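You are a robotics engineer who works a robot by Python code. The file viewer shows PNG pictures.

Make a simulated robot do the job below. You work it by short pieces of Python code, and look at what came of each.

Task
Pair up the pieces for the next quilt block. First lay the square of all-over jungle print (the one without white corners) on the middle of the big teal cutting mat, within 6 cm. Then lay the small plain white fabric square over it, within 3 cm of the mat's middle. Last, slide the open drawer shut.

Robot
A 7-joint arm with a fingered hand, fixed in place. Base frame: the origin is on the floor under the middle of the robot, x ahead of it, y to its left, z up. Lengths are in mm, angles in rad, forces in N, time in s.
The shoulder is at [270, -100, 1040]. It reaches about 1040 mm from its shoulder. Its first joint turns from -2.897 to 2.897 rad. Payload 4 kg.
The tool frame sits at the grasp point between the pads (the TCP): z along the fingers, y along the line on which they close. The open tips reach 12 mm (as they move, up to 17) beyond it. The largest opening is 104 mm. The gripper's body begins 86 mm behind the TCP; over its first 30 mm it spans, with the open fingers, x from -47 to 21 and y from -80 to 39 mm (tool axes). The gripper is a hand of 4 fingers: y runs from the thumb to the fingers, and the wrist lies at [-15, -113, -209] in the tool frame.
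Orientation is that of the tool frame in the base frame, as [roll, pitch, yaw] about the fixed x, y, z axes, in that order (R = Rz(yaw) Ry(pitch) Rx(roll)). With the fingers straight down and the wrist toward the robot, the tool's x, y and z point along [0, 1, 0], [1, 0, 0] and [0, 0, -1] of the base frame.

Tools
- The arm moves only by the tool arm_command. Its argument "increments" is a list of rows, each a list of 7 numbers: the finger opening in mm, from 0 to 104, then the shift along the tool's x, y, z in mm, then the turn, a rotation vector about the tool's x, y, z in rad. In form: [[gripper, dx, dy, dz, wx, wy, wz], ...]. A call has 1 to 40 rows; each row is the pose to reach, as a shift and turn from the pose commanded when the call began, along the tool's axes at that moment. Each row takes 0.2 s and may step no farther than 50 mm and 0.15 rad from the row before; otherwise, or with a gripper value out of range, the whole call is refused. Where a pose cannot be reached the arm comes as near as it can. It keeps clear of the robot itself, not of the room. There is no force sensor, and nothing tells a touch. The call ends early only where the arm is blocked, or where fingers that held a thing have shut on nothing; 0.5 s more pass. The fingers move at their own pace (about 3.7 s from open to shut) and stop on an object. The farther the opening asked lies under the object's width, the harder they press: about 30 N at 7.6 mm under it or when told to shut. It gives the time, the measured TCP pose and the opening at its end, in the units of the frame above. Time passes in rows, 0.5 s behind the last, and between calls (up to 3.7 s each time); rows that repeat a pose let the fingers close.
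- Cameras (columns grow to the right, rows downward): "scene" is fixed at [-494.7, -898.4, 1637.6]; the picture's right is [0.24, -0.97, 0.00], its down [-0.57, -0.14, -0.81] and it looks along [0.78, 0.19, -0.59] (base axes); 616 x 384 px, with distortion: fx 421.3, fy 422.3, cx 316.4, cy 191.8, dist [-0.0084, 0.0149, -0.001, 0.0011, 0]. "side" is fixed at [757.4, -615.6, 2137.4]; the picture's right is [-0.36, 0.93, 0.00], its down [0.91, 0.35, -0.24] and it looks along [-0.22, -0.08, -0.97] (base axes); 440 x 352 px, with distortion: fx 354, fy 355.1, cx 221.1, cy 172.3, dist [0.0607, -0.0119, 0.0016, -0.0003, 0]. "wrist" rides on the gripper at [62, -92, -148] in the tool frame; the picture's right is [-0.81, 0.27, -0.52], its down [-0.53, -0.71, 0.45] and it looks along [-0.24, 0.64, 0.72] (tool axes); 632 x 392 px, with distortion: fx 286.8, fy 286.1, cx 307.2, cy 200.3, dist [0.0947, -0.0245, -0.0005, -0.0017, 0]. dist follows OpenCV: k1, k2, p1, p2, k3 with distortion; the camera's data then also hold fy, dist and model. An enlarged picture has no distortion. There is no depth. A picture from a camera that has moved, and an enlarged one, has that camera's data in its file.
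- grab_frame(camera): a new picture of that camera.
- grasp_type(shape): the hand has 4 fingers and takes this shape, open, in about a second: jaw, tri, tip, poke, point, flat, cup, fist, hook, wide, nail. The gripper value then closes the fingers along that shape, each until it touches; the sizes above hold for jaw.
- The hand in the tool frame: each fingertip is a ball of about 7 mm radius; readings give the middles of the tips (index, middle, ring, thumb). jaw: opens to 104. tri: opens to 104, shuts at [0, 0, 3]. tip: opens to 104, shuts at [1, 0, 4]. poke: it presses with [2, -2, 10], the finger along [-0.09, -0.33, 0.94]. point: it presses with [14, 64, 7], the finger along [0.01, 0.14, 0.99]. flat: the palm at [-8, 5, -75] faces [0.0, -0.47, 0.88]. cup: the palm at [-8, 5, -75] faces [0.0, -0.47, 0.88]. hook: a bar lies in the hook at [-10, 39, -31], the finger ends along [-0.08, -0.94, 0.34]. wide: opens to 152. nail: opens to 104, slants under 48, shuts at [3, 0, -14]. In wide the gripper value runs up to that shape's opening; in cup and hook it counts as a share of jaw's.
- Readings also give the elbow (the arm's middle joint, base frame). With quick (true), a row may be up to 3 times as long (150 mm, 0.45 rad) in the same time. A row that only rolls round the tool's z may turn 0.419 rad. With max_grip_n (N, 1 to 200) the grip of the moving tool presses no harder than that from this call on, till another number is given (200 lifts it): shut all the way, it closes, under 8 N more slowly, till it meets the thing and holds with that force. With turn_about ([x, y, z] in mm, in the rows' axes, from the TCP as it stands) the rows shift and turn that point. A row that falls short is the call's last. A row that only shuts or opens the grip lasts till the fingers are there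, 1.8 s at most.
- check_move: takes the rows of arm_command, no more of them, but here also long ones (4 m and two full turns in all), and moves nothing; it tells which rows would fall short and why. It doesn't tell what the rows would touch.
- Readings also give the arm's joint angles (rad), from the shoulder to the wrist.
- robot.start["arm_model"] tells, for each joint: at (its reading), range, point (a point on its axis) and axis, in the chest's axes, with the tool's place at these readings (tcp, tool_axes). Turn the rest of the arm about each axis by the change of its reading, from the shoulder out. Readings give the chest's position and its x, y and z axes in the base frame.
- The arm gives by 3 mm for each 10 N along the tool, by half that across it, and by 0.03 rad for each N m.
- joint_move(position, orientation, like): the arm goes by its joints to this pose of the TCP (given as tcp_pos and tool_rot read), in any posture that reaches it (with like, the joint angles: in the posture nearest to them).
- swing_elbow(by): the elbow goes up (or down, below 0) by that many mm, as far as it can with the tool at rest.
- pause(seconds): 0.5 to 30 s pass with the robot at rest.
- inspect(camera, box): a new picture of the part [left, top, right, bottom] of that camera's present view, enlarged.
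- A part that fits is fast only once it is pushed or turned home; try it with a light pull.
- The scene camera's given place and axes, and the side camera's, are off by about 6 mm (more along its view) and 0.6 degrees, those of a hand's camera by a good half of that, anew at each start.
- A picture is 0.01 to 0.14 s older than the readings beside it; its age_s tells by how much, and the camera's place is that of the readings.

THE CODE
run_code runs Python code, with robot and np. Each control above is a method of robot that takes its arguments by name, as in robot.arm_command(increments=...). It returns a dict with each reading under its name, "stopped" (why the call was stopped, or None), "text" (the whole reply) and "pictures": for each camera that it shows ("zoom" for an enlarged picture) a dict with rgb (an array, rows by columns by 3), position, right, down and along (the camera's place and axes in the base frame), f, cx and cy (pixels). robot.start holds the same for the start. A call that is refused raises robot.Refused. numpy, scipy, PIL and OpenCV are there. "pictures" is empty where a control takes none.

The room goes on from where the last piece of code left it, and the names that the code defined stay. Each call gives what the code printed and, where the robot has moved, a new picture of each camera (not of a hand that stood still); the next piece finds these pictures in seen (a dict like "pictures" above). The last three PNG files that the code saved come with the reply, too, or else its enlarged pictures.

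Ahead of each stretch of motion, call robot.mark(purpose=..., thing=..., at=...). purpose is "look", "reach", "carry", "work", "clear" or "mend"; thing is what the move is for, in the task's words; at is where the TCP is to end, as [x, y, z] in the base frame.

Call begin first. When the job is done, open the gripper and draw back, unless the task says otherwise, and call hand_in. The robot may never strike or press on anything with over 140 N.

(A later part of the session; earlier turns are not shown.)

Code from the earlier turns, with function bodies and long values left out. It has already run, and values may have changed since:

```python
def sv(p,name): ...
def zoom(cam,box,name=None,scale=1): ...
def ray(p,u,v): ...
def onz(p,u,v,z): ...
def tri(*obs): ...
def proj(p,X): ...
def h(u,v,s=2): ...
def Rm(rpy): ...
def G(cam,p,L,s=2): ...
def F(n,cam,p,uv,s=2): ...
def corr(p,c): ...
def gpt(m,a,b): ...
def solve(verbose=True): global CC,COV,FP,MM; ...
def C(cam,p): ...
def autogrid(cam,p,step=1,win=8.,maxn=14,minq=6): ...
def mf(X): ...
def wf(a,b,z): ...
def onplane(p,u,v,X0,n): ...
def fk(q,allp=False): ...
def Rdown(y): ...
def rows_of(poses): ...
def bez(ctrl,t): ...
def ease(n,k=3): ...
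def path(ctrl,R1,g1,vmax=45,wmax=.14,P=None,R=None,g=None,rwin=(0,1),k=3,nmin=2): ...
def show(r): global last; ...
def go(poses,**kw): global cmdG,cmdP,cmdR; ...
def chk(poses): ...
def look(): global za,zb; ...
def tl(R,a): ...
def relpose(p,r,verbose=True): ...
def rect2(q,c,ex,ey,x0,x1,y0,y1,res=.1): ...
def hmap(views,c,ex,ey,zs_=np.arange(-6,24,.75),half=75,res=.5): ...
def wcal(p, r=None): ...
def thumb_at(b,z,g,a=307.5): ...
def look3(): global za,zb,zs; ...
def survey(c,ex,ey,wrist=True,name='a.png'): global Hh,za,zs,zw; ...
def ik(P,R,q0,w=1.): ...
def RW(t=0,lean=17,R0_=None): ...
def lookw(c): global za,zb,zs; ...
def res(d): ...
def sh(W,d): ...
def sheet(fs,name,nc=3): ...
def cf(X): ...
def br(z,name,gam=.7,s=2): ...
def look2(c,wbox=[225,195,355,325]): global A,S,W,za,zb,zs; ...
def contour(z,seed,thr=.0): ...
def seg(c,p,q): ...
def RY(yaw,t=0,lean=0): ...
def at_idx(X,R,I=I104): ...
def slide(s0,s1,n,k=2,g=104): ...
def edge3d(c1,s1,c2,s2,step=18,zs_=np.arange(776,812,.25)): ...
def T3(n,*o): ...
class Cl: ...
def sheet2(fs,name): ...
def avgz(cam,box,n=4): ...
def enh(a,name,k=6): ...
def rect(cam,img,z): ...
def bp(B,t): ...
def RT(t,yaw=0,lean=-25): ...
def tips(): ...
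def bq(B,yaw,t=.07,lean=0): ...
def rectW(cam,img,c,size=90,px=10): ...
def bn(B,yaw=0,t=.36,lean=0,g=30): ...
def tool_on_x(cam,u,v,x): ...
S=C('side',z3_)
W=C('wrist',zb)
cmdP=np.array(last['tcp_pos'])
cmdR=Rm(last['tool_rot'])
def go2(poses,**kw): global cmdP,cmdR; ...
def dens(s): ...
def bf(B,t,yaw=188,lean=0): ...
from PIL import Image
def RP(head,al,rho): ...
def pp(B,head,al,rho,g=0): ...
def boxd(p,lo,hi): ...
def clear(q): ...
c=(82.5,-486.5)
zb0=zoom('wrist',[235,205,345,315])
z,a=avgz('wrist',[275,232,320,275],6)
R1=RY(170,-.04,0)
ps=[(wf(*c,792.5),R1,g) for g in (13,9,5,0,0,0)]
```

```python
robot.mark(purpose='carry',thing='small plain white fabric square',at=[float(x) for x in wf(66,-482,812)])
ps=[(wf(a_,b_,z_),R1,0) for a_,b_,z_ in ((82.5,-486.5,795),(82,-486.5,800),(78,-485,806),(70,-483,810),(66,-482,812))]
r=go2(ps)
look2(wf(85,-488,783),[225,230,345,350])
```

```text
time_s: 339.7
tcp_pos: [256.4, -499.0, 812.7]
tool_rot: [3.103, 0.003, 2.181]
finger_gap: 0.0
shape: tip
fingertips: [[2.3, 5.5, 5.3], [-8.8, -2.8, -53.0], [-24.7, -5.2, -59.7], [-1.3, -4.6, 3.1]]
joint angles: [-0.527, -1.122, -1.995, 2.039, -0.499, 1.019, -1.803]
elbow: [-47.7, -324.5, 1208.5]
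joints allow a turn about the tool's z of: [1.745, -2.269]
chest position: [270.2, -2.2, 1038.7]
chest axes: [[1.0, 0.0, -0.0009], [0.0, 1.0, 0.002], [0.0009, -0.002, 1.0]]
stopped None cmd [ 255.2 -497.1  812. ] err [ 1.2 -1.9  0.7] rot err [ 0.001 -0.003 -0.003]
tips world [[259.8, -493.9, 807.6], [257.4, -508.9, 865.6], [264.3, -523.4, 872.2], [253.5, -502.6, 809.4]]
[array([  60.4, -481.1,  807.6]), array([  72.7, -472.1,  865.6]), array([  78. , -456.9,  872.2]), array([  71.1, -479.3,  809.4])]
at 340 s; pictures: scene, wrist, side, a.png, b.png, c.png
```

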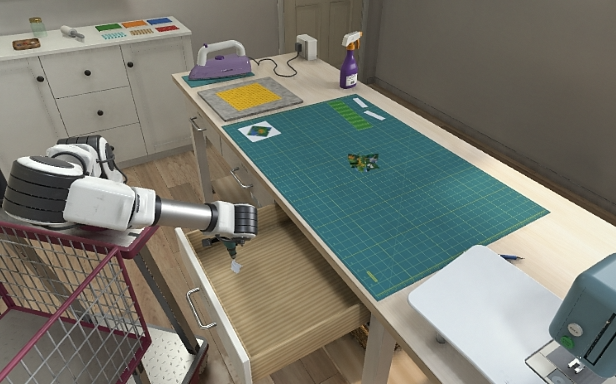

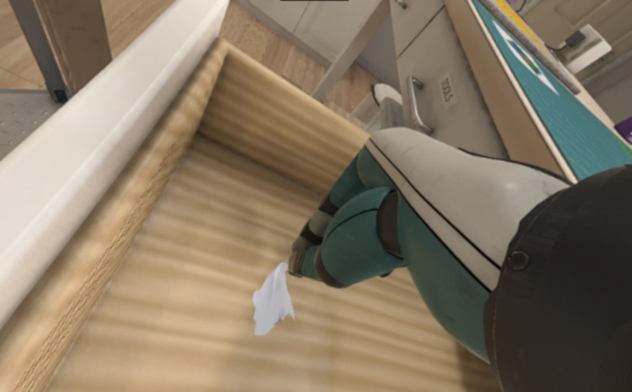

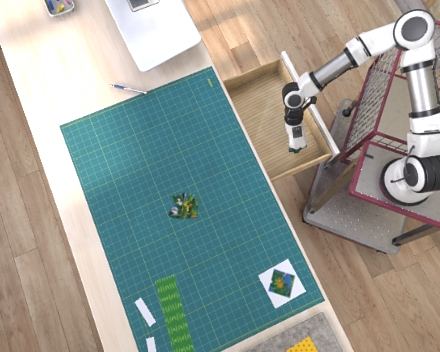

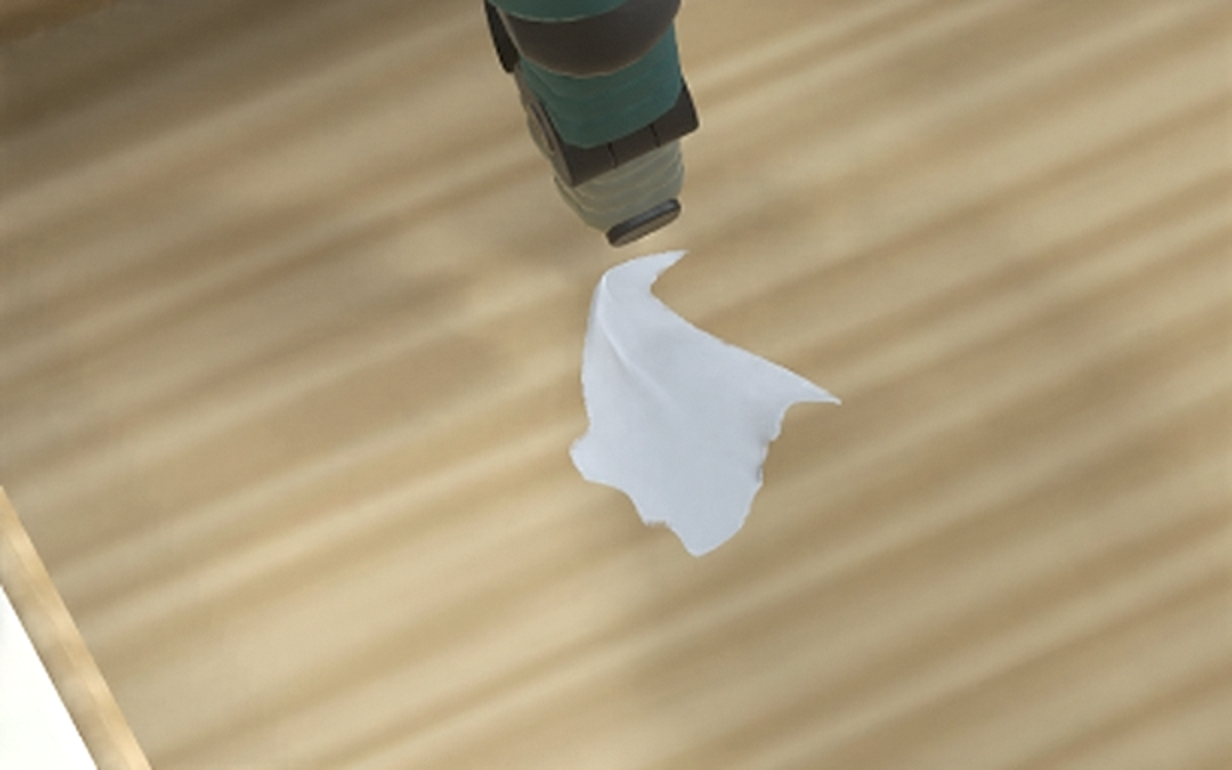

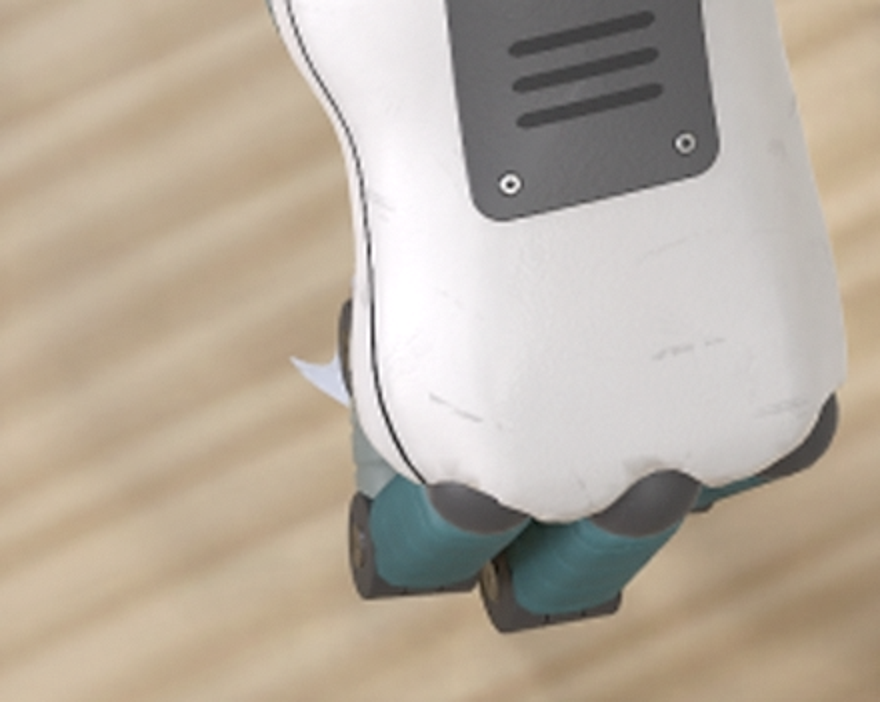

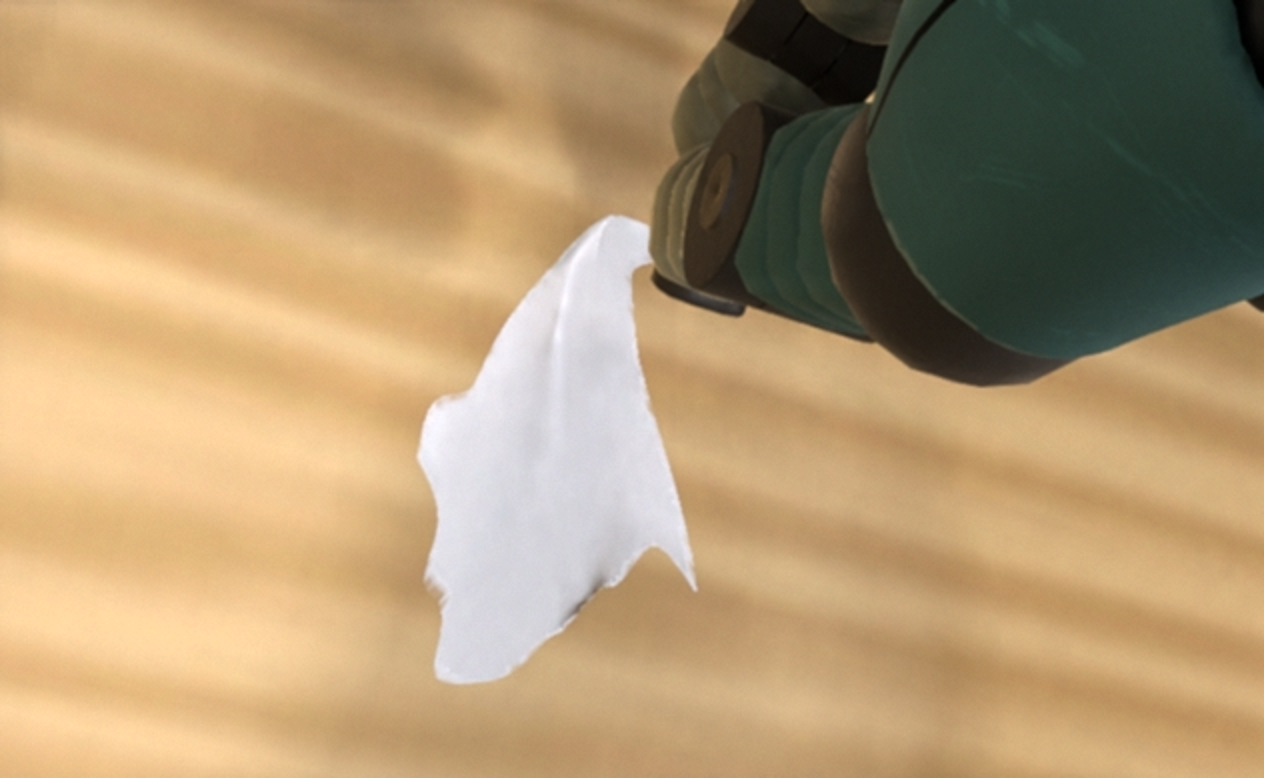

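```python
for p in [(612,215),(470,393),(420,455),(428,580),(445,682),(515,670),(590,600),(696,590),(635,275)]: print(p,mf(onz(W,*h(*p),782)))
R1=RY(174,-.045,0);c=(86,-483.5)
robot.mark(purpose='mend',thing='small plain white fabric square',at=[float(x) for x in wf(*c,790)])
ps=path([wf(*c,810),wf(*c,798)],R1,25,vmax=7)
ps+=[(wf(*c,793.5),R1,25),(wf(*c,790.3),R1,25)]
r=go2(ps,max_grip_n=8)
look2(wf(85,-488,783),[235,205,345,315])
```

```text
(612, 215) [  58.6 -481.1  782. ]
(470, 393) [  82.9 -493.   782. ]
(420, 455) [  90.4 -496.7  782. ]
(428, 580) [ 101.4 -493.   782. ]
(445, 682) [ 109.8 -489.1  782. ]
(515, 670) [ 107.1 -482.4  782. ]
(590, 600) [  99.  -475.8  782. ]
(696, 590) [  95.  -464.1  782. ]
(635, 275) [  64.5 -477.   782. ]
time_s: 341.9
tcp_pos: [240.3, -511.4, 795.5]
tool_rot: [3.096, 0.002, 2.247]
finger_gap: 27.6
shape: tip
fingertips: [[-0.2, 20.1, 4.2], [-8.7, -2.8, -46.8], [-25.2, -7.2, -55.9], [-0.3, -19.3, 1.4]]
joint angles: [-0.552, -1.173, -2.023, 1.965, -0.538, 1.089, -1.869]
elbow: [-49.6, -337.6, 1184.5]
joints allow a turn about the tool's z of: [2.269, -2.094]
chest position: [270.1, -1.9, 1038.7]
chest axes: [[1.0, 0.0, -0.0008], [0.0, 1.0, 0.0017], [0.0008, -0.0017, 1.0]]
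stopped None cmd [ 239.9 -510.1  790.3] err [ 0.4 -1.3  5.2] rot err [-0.001 -0.002  0.001]
tips world [[256.2, -498.9, 792.2], [241.8, -521.2, 842.1], [248.4, -537.1, 851.1], [225.5, -523.7, 793.2]]
[array([  66.5, -480. ,  792.2]), array([  92.4, -474.3,  842.1]), array([  99. , -458.4,  851.1]), array([ 105.8, -484.1,  793.2])]
at 342 s; pictures: scene, wrist, side, a.png, b.png, c.png
```

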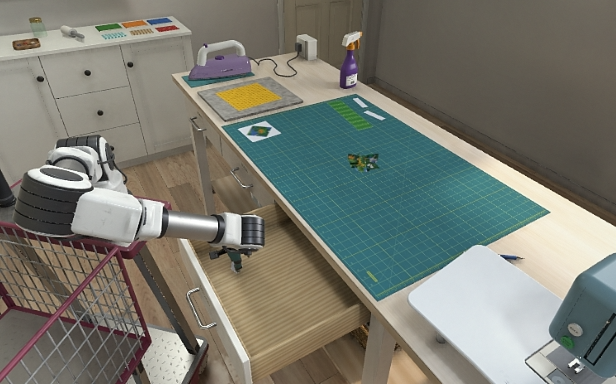

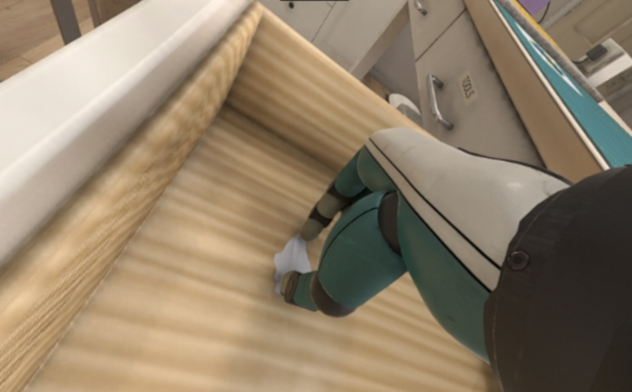

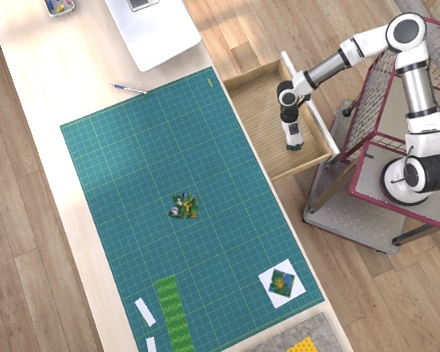

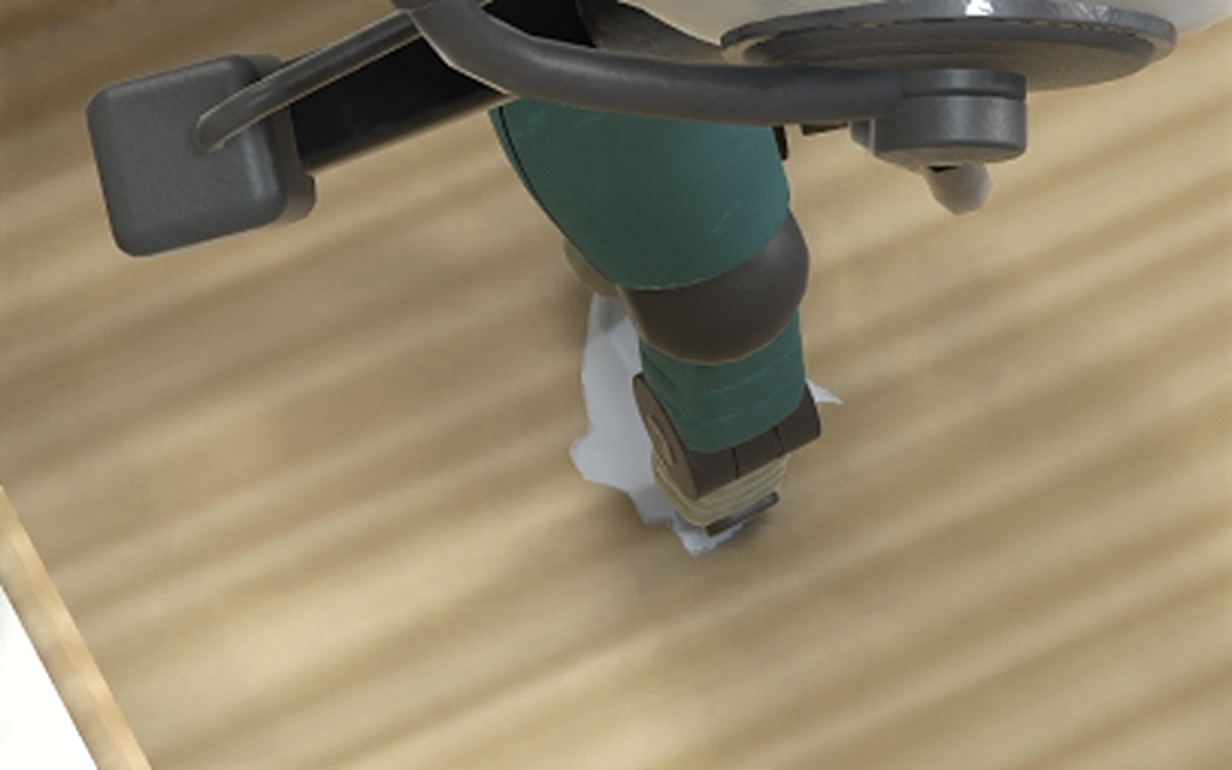

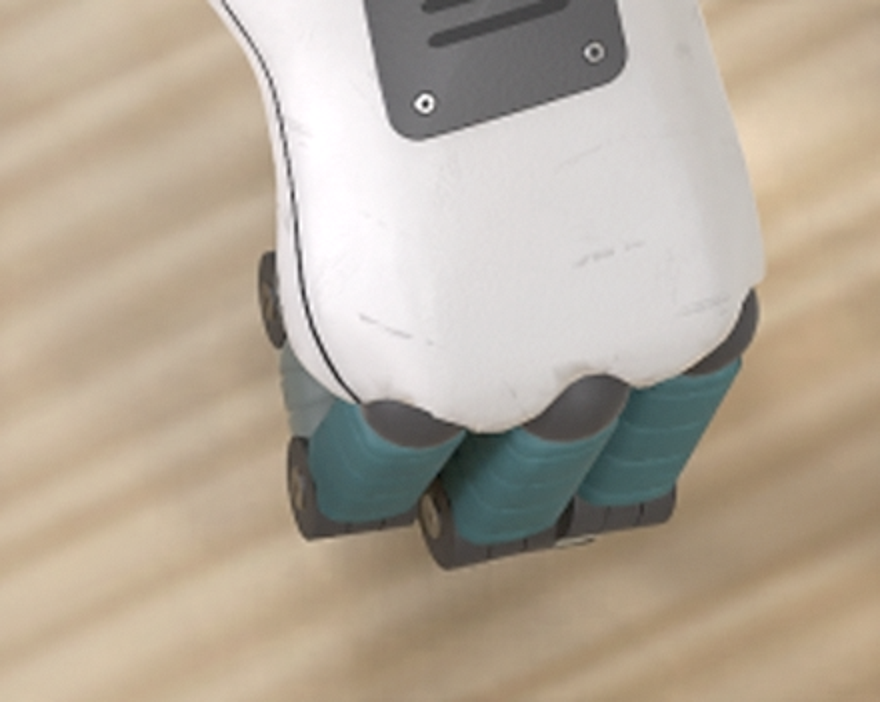

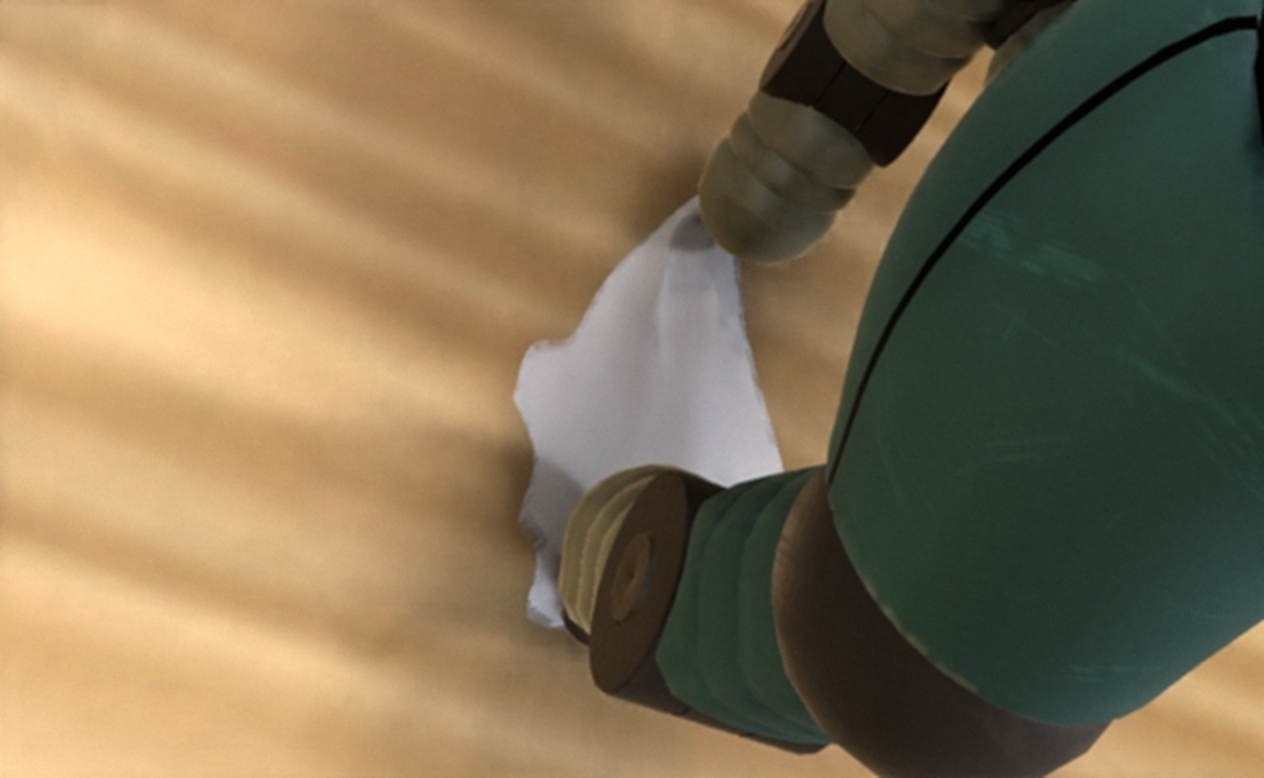

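```python
piv=cmdP+cmdR@np.array([0,-20,0.]);ps=[]
for s in ease(13,3):
    R=RY(174-84*s,-.045,0);P=piv-R@np.array([0,-20,0.]);P[2]=790.8;ps.append((P,R,25))
robot.mark(purpose='mend',thing='small plain white fabric square',at=[float(x) for x in ps[-1][0]])
r=go2(ps,max_grip_n=8)
look2(wf(105,-465,783),[235,205,345,315])
```

```text
time_s: 345.0
tcp_pos: [240.6, -538.1, 795.2]
tool_rot: [3.098, -0.001, 0.781]
finger_gap: 25.3
shape: tip
fingertips: [[-0.7, 18.2, 4.4], [-8.7, -2.8, -46.8], [-25.2, -7.2, -55.9], [-1.0, -19.6, 3.3]]
joint angles: [-0.471, -0.871, -2.246, 2.351, -0.204, -0.079, -1.075]
elbow: [-19.5, -283.0, 1293.5]
joints allow a turn about the tool's z of: [6.283, -3.491]
chest position: [270.1, -1.7, 1038.7]
chest axes: [[1.0, 0.0, -0.0008], [0.0, 1.0, 0.0016], [0.0008, -0.0016, 1.0]]
stopped None cmd [ 238.4 -536.8  790.8] err [ 2.2 -1.3  4.4] rot err [0.001 0.001 0.001]
tips world [[253.0, -551.6, 791.6], [231.0, -540.8, 841.8], [215.9, -549.0, 850.7], [226.2, -525.0, 791.0]]
[array([ 105.9, -444.8,  791.6]), array([ 114. , -468. ,  841.8]), array([ 130.5, -472.9,  850.7]), array([ 106.2, -482.6,  791. ])]
at 345 s; pictures: scene, wrist, side, a.png, b.png, c.png
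```

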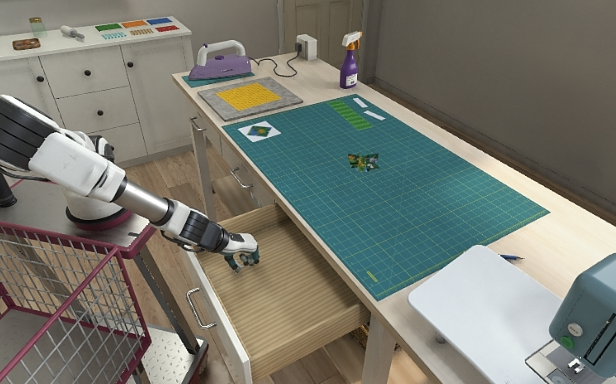

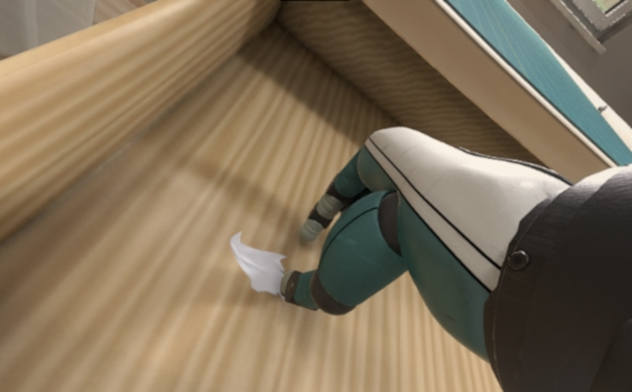

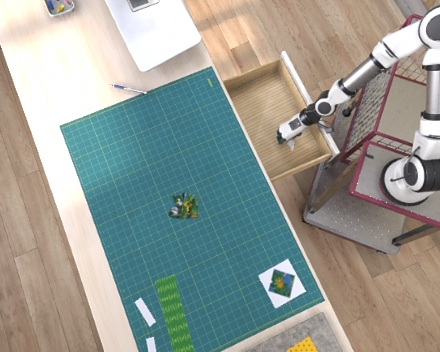

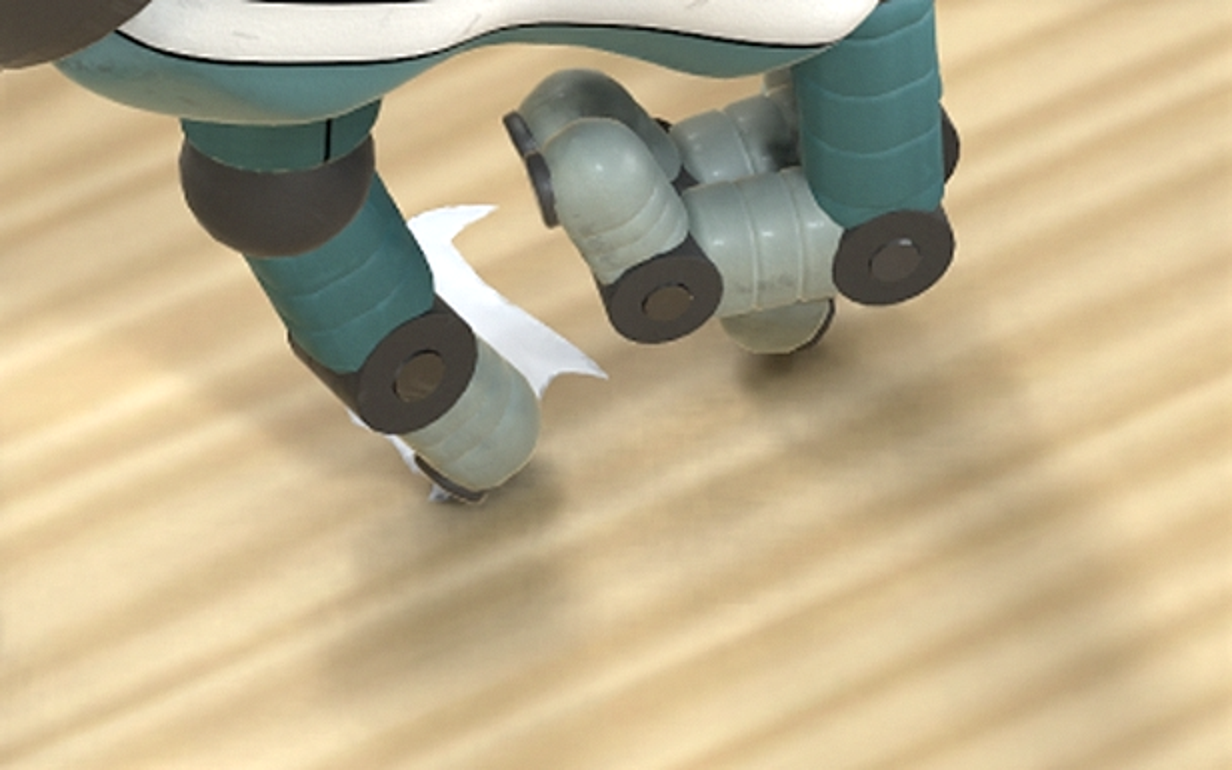

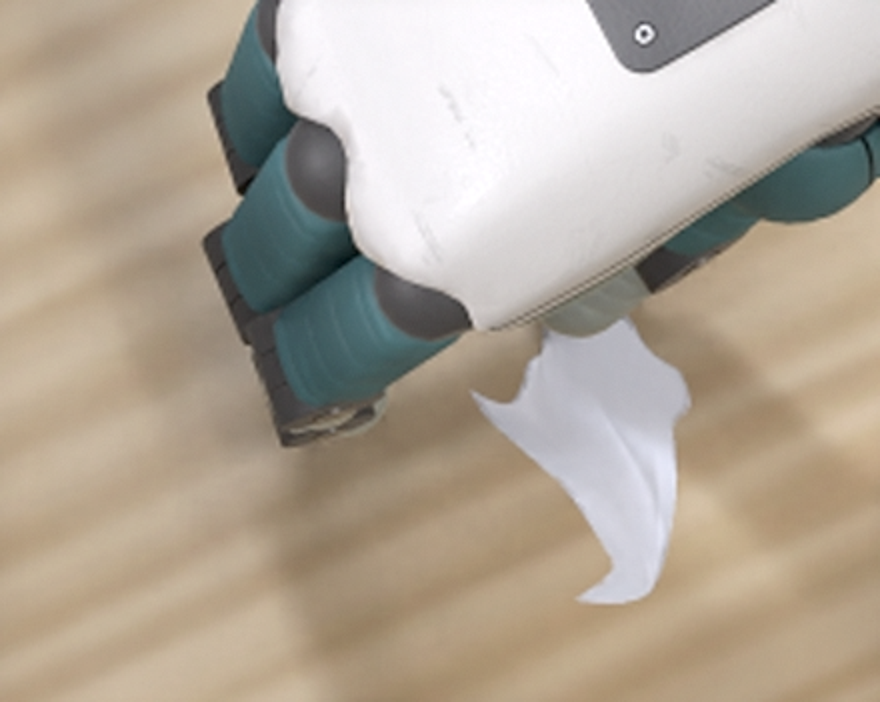

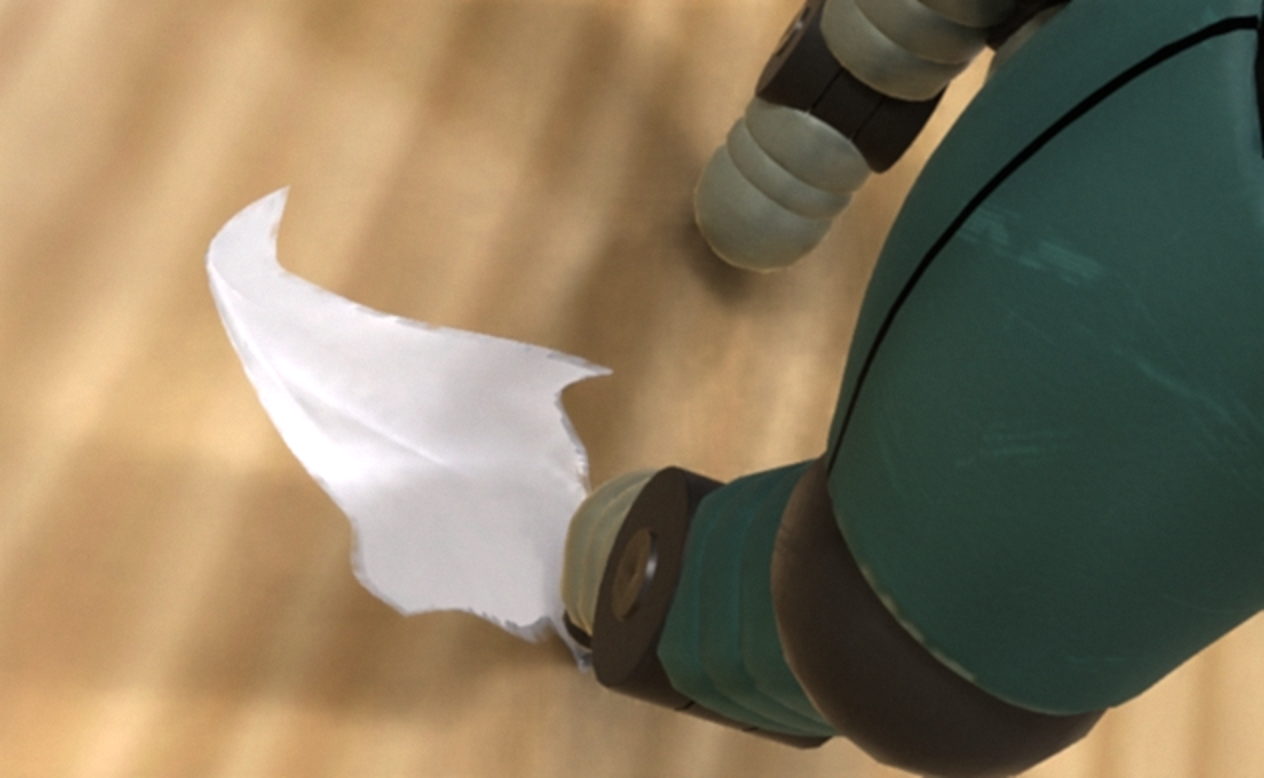

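```python
for p in [(288,186),(208,262),(352,525),(405,612),(530,638),(588,470),(560,400),(611,372),(450,330)]: print(p,mf(onz(W,*h(*p),782)))
for p in [(578,600),(655,595),(690,400),(630,320),(545,335),(510,403),(470,391),(560,480)]: print(p,mf(onz(S,*h(*p),782)))
P2,R2,_=bf(wf(89,-471.5,812),.1,199,12)
print(mf(P2))
robot.mark(purpose='mend',thing='small plain white fabric square',at=[float(x) for x in bf(wf(89,-471.5,795),.1,199,12)[0]])
ps=path([cmdP+[0,0,40],P2+[0,0,5],P2],R2,25,rwin=(.1,1))
r=go2(ps)
r=robot.grasp_type(shape='flat');cmdG=104;show(r)
ps=[bf(wf(89,-471.5,z_),.1,199,12) for z_ in (806,798,795)]
r=go2(ps,max_grip_n=1)
look2(wf(85,-480,783),[270,70,450,200])
```

```text
(288, 186) [  65.4 -464.1  782. ]
(208, 262) [  62.4 -474.8  782. ]
(352, 525) [  83.8 -489.7  782. ]
(405, 612) [  91.1 -494.2  782. ]
(530, 638) [ 102.5 -491.   782. ]
(588, 470) [ 102.3 -474.1  782. ]
(560, 400) [  97.3 -469.2  782. ]
(611, 372) [ 101.1 -463.8  782. ]
(450, 330) [  84.9 -468.6  782. ]
(578, 600) [  64.9 -466.4  782. ]
(655, 595) [  60.9 -477.1  782. ]
(690, 400) [  85.9 -495.4  782. ]
(630, 320) [ 100.6 -492.8  782. ]
(545, 335) [ 103.6 -480.2  782. ]
(510, 403) [  96.2 -470.8  782. ]
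(470, 391) [ 100.3 -466.2  782. ]
(560, 480) [  82.5 -472.2  782. ]
[ 191.3 -443.8  802.2]
time_s: 348.9
tcp_pos: [194.9, -613.1, 802.9]
tool_rot: [-3.042, 0.211, 2.708]
finger_gap: 26.2
shape: tip
fingertips: [[-0.7, 18.2, 4.4], [-8.7, -2.8, -46.8], [-25.2, -7.2, -55.9], [-0.4, -21.3, 2.7]]
joint angles: [-0.635, -1.229, -1.991, 1.667, -0.653, 1.33, -2.379]
elbow: [-34.4, -370.7, 1168.9]
joints allow a turn about the tool's z of: [6.283, -1.222]
chest position: [270.2, -2.5, 1038.7]
chest axes: [[1.0, 0.0, -0.0009], [0.0, 1.0, 0.0023], [0.0009, -0.0023, 1.0]]
stopped None cmd [ 193.2 -612.5  802.2] err [ 1.7 -0.6  0.7] rot err [-0.003 -0.003 -0.002]
tips world [[204.1, -597.9, 797.0], [194.5, -610.9, 850.5], [205.9, -620.0, 863.3], [186.3, -632.8, 802.4]]
[array([ 173.2, -446.5,  797. ]), array([ 189.2, -444.1,  850.5]), array([ 187.6, -429.6,  863.3]), array([ 210.5, -434.3,  802.4])]
time_s: 349.8
tcp_pos: [195.0, -613.0, 803.0]
tool_rot: [-3.041, 0.208, 2.704]
finger_gap: 95.7
shape: flat
fingertips: [[10.7, 91.5, -20.5], [-10.9, 103.0, -15.9], [-34.0, 93.9, -19.6], [46.1, 53.3, -45.7]]
joint angles: [-0.635, -1.227, -1.991, 1.667, -0.653, 1.328, -2.375]
elbow: [-34.4, -370.7, 1168.9]
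chest position: [270.2, -2.4, 1038.7]
chest axes: [[1.0, 0.0, -0.0009], [0.0, 1.0, 0.0022], [0.0009, -0.0022, 1.0]]
stopped None cmd [ 193.2 -612.5  802.2] err [ 1.8 -0.5  0.8] rot err [-0.001  0.001  0.002]
tips world [[222.9, -523.3, 811.8], [247.7, -522.8, 810.6], [263.7, -539.8, 819.9], [171.1, -538.2, 832.7]]
time_s: 350.9
tcp_pos: [193.9, -612.9, 784.9]
tool_rot: [-3.041, 0.21, 2.704]
finger_gap: 95.7
shape: flat
fingertips: [[12.3, 96.1, -24.5], [-11.4, 105.8, -19.0], [-33.1, 97.4, -23.4], [42.0, 56.6, -47.3]]
joint angles: [-0.644, -1.253, -2.007, 1.662, -0.674, 1.312, -2.379]
elbow: [-34.4, -373.6, 1154.6]
joints allow a turn about the tool's z of: [6.283, -1.222]
chest position: [270.2, -2.4, 1038.7]
chest axes: [[1.0, 0.0, -0.0008], [0.0, 1.0, 0.0022], [0.0008, -0.0022, 1.0]]
stopped None cmd [ 193.2 -612.5  785.2] err [ 0.7 -0.4 -0.3] rot err [-0.001 -0.001  0.002]
tips world [[221.8, -517.7, 796.7], [247.9, -519.8, 795.4], [262.7, -535.5, 805.0], [174.8, -536.5, 816.6]]
[array([ 104.2, -491. ,  796.7]), array([  87.2, -471.1,  795.4]), array([  87.7, -449.4,  805. ]), array([ 150.8, -510.7,  816.6])]
at 351 s; pictures: scene, wrist, side, a.png, b.png, c.png
```

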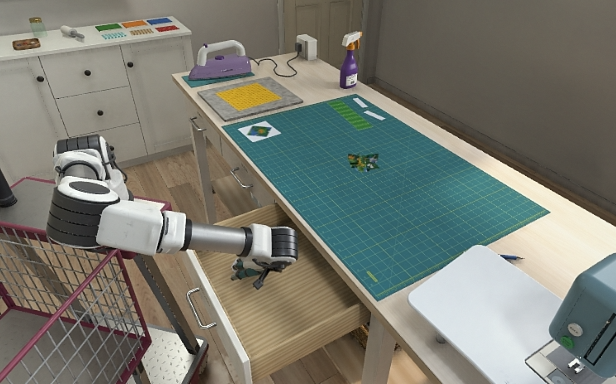

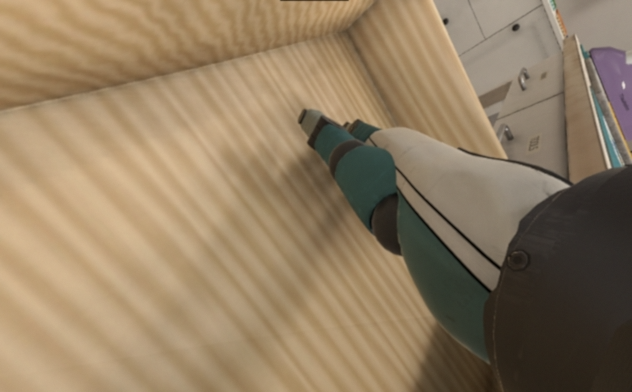

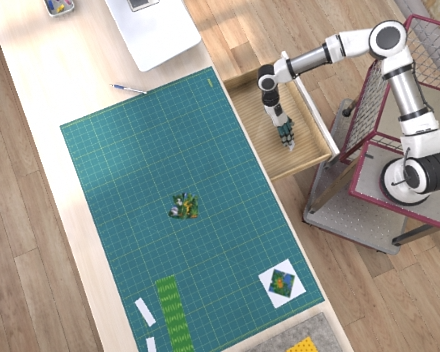

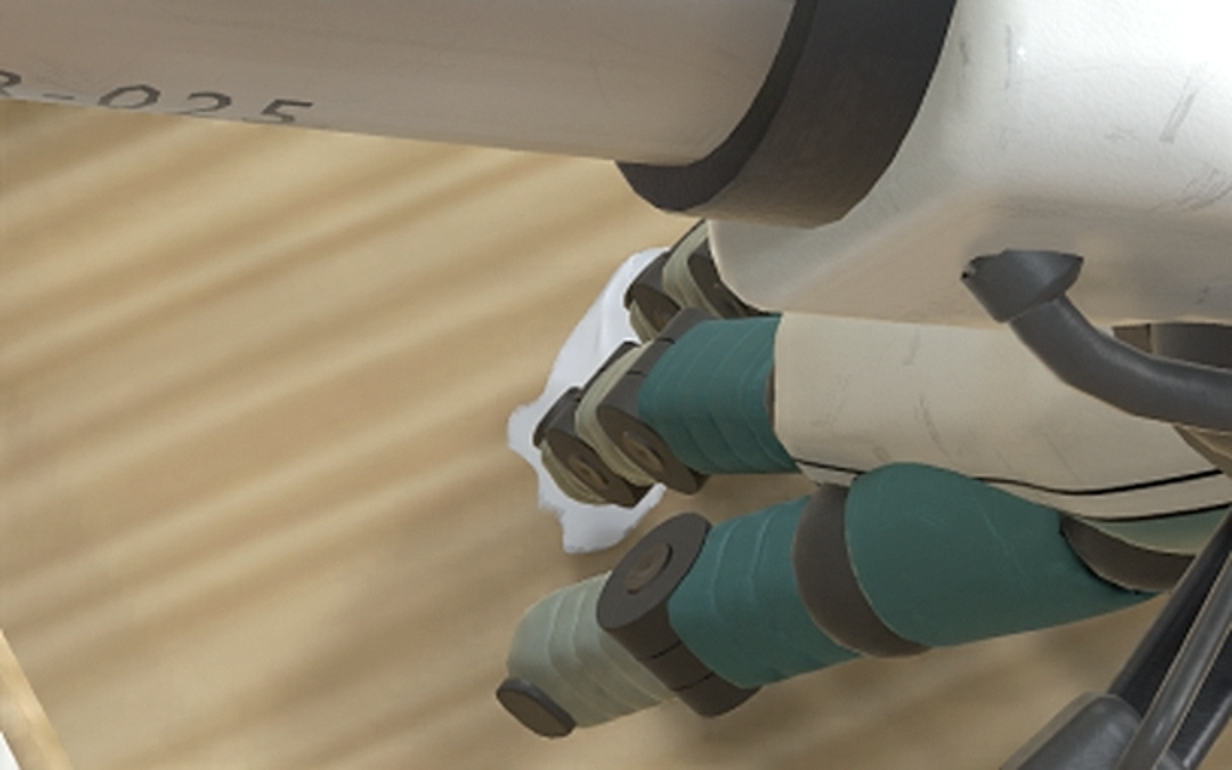

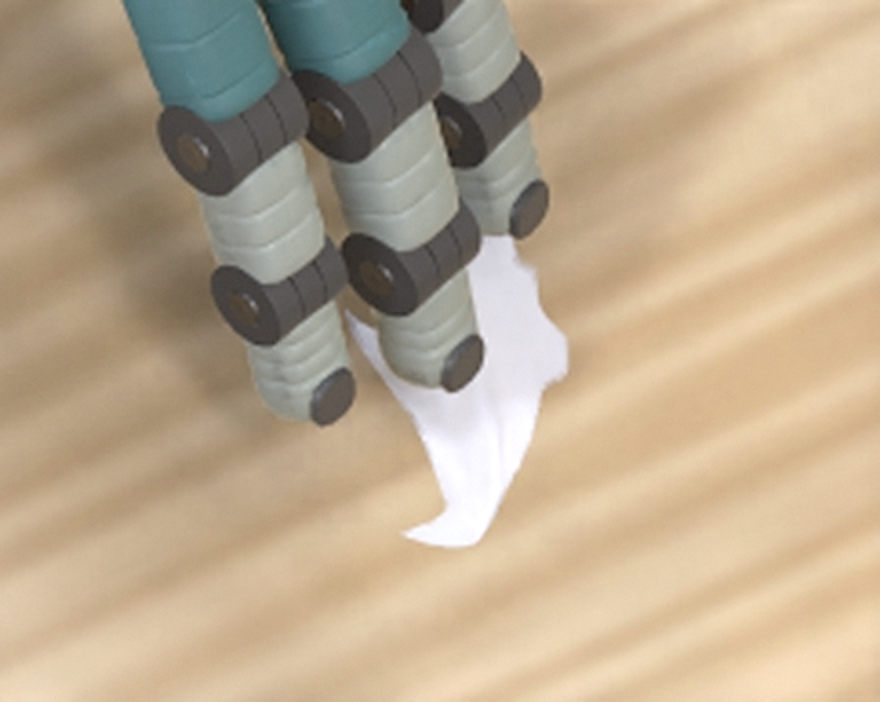

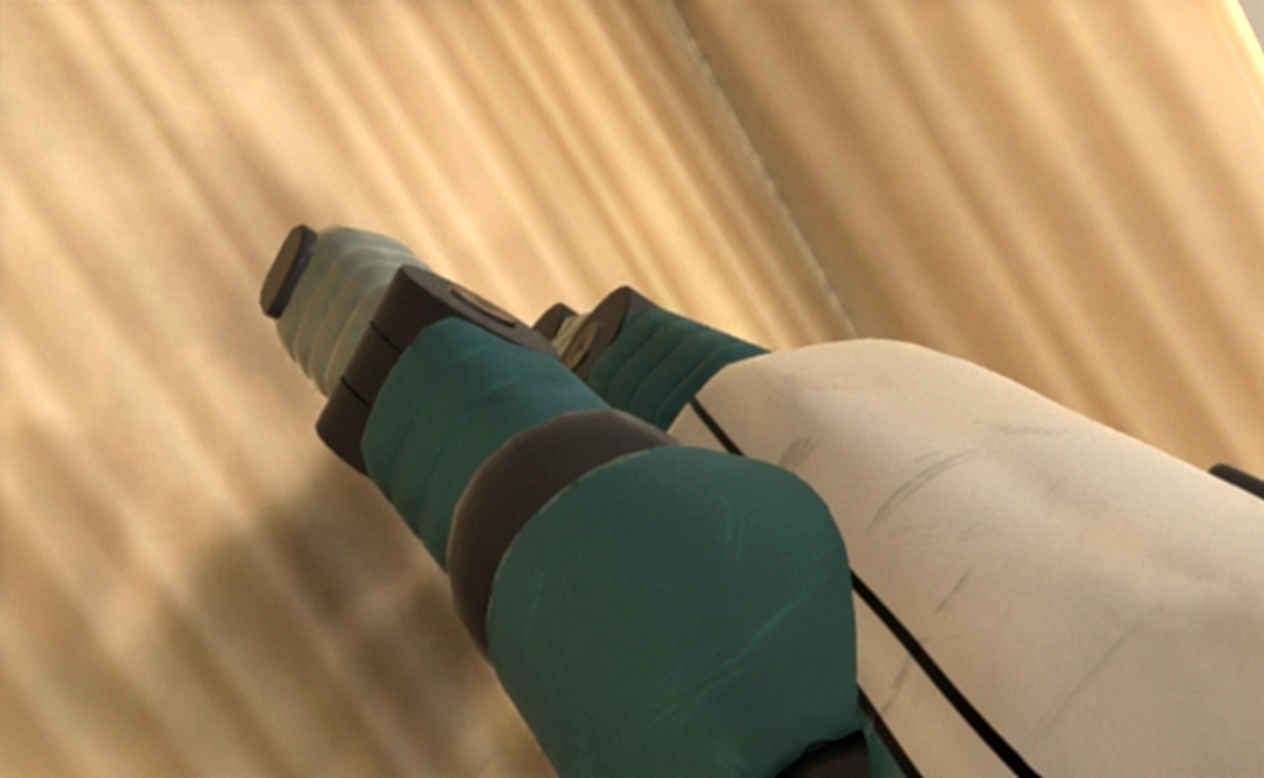

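```python
Y=205
ps=[bf(wf(88,-473,790),.1,Y,13),bf(wf(90,-472.3,781),.1,Y,13),bf(wf(95,-471,774),.1,Y,13)]
ps+=[bf(wf(95+172*s,-471-8*s,774),.1,Y,13) for s in ease(7,2)]
robot.mark(purpose='mend',thing='small plain white fabric square',at=[float(x) for x in ps[-1][0]])
chk(ps)
q,e=ik(ps[-1][0]+[0,0,8],ps[-1][1],np.array(last['joint angles']));print(clear(q))
r=go2(ps,max_grip_n=1)
look2(wf(255,-488,783),[270,70,450,200])
```

```text
10 every row is in reach
fingertips at the last pose, as now bent (base frame): [[91.0, -641.0, 776.0], [116.0, -640.0, 775.0], [133.0, -654.0, 785.0], [45.0, -665.0, 796.0]]
{'table': 87, 'fwall': 112, 'panel': 115, 'lwall': 262, 'rwall': 27, 'floor': 104, 'cart': 200}
time_s: 353.4
tcp_pos: [74.2, -736.4, 771.8]
tool_rot: [-3.09, 0.235, 2.802]
finger_gap: 95.7
shape: flat
fingertips: [[12.3, 96.1, -24.5], [-11.4, 108.2, -22.1], [-33.1, 97.4, -23.4], [41.5, 57.2, -46.9]]
joint angles: [-0.887, -1.463, -2.058, 0.805, -0.737, 1.794, -2.845]
elbow: [30.1, -450.8, 1067.9]
joints allow a turn about the tool's z of: [6.283, -0.175]
chest position: [270.2, -1.9, 1038.7]
chest axes: [[1.0, 0.0, -0.0009], [0.0, 1.0, 0.0018], [0.0009, -0.0018, 1.0]]
stopped None cmd [  71.9 -737.8  764.1] err [2.3 1.4 7.7] rot err [-0.049 -0.008  0.011]
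tips world [[91.0, -639.2, 787.9], [117.4, -635.9, 790.5], [133.3, -652.8, 797.3], [46.3, -663.4, 804.8]]
[array([ 282.6, -496.9,  787.9]), array([ 261.5, -480.7,  790.5]), array([ 262.2, -457.4,  797.3]), array([ 331.3, -511.3,  804.8])]
at 353 s; pictures: scene, wrist, side, a.png, b.png, c.png
```

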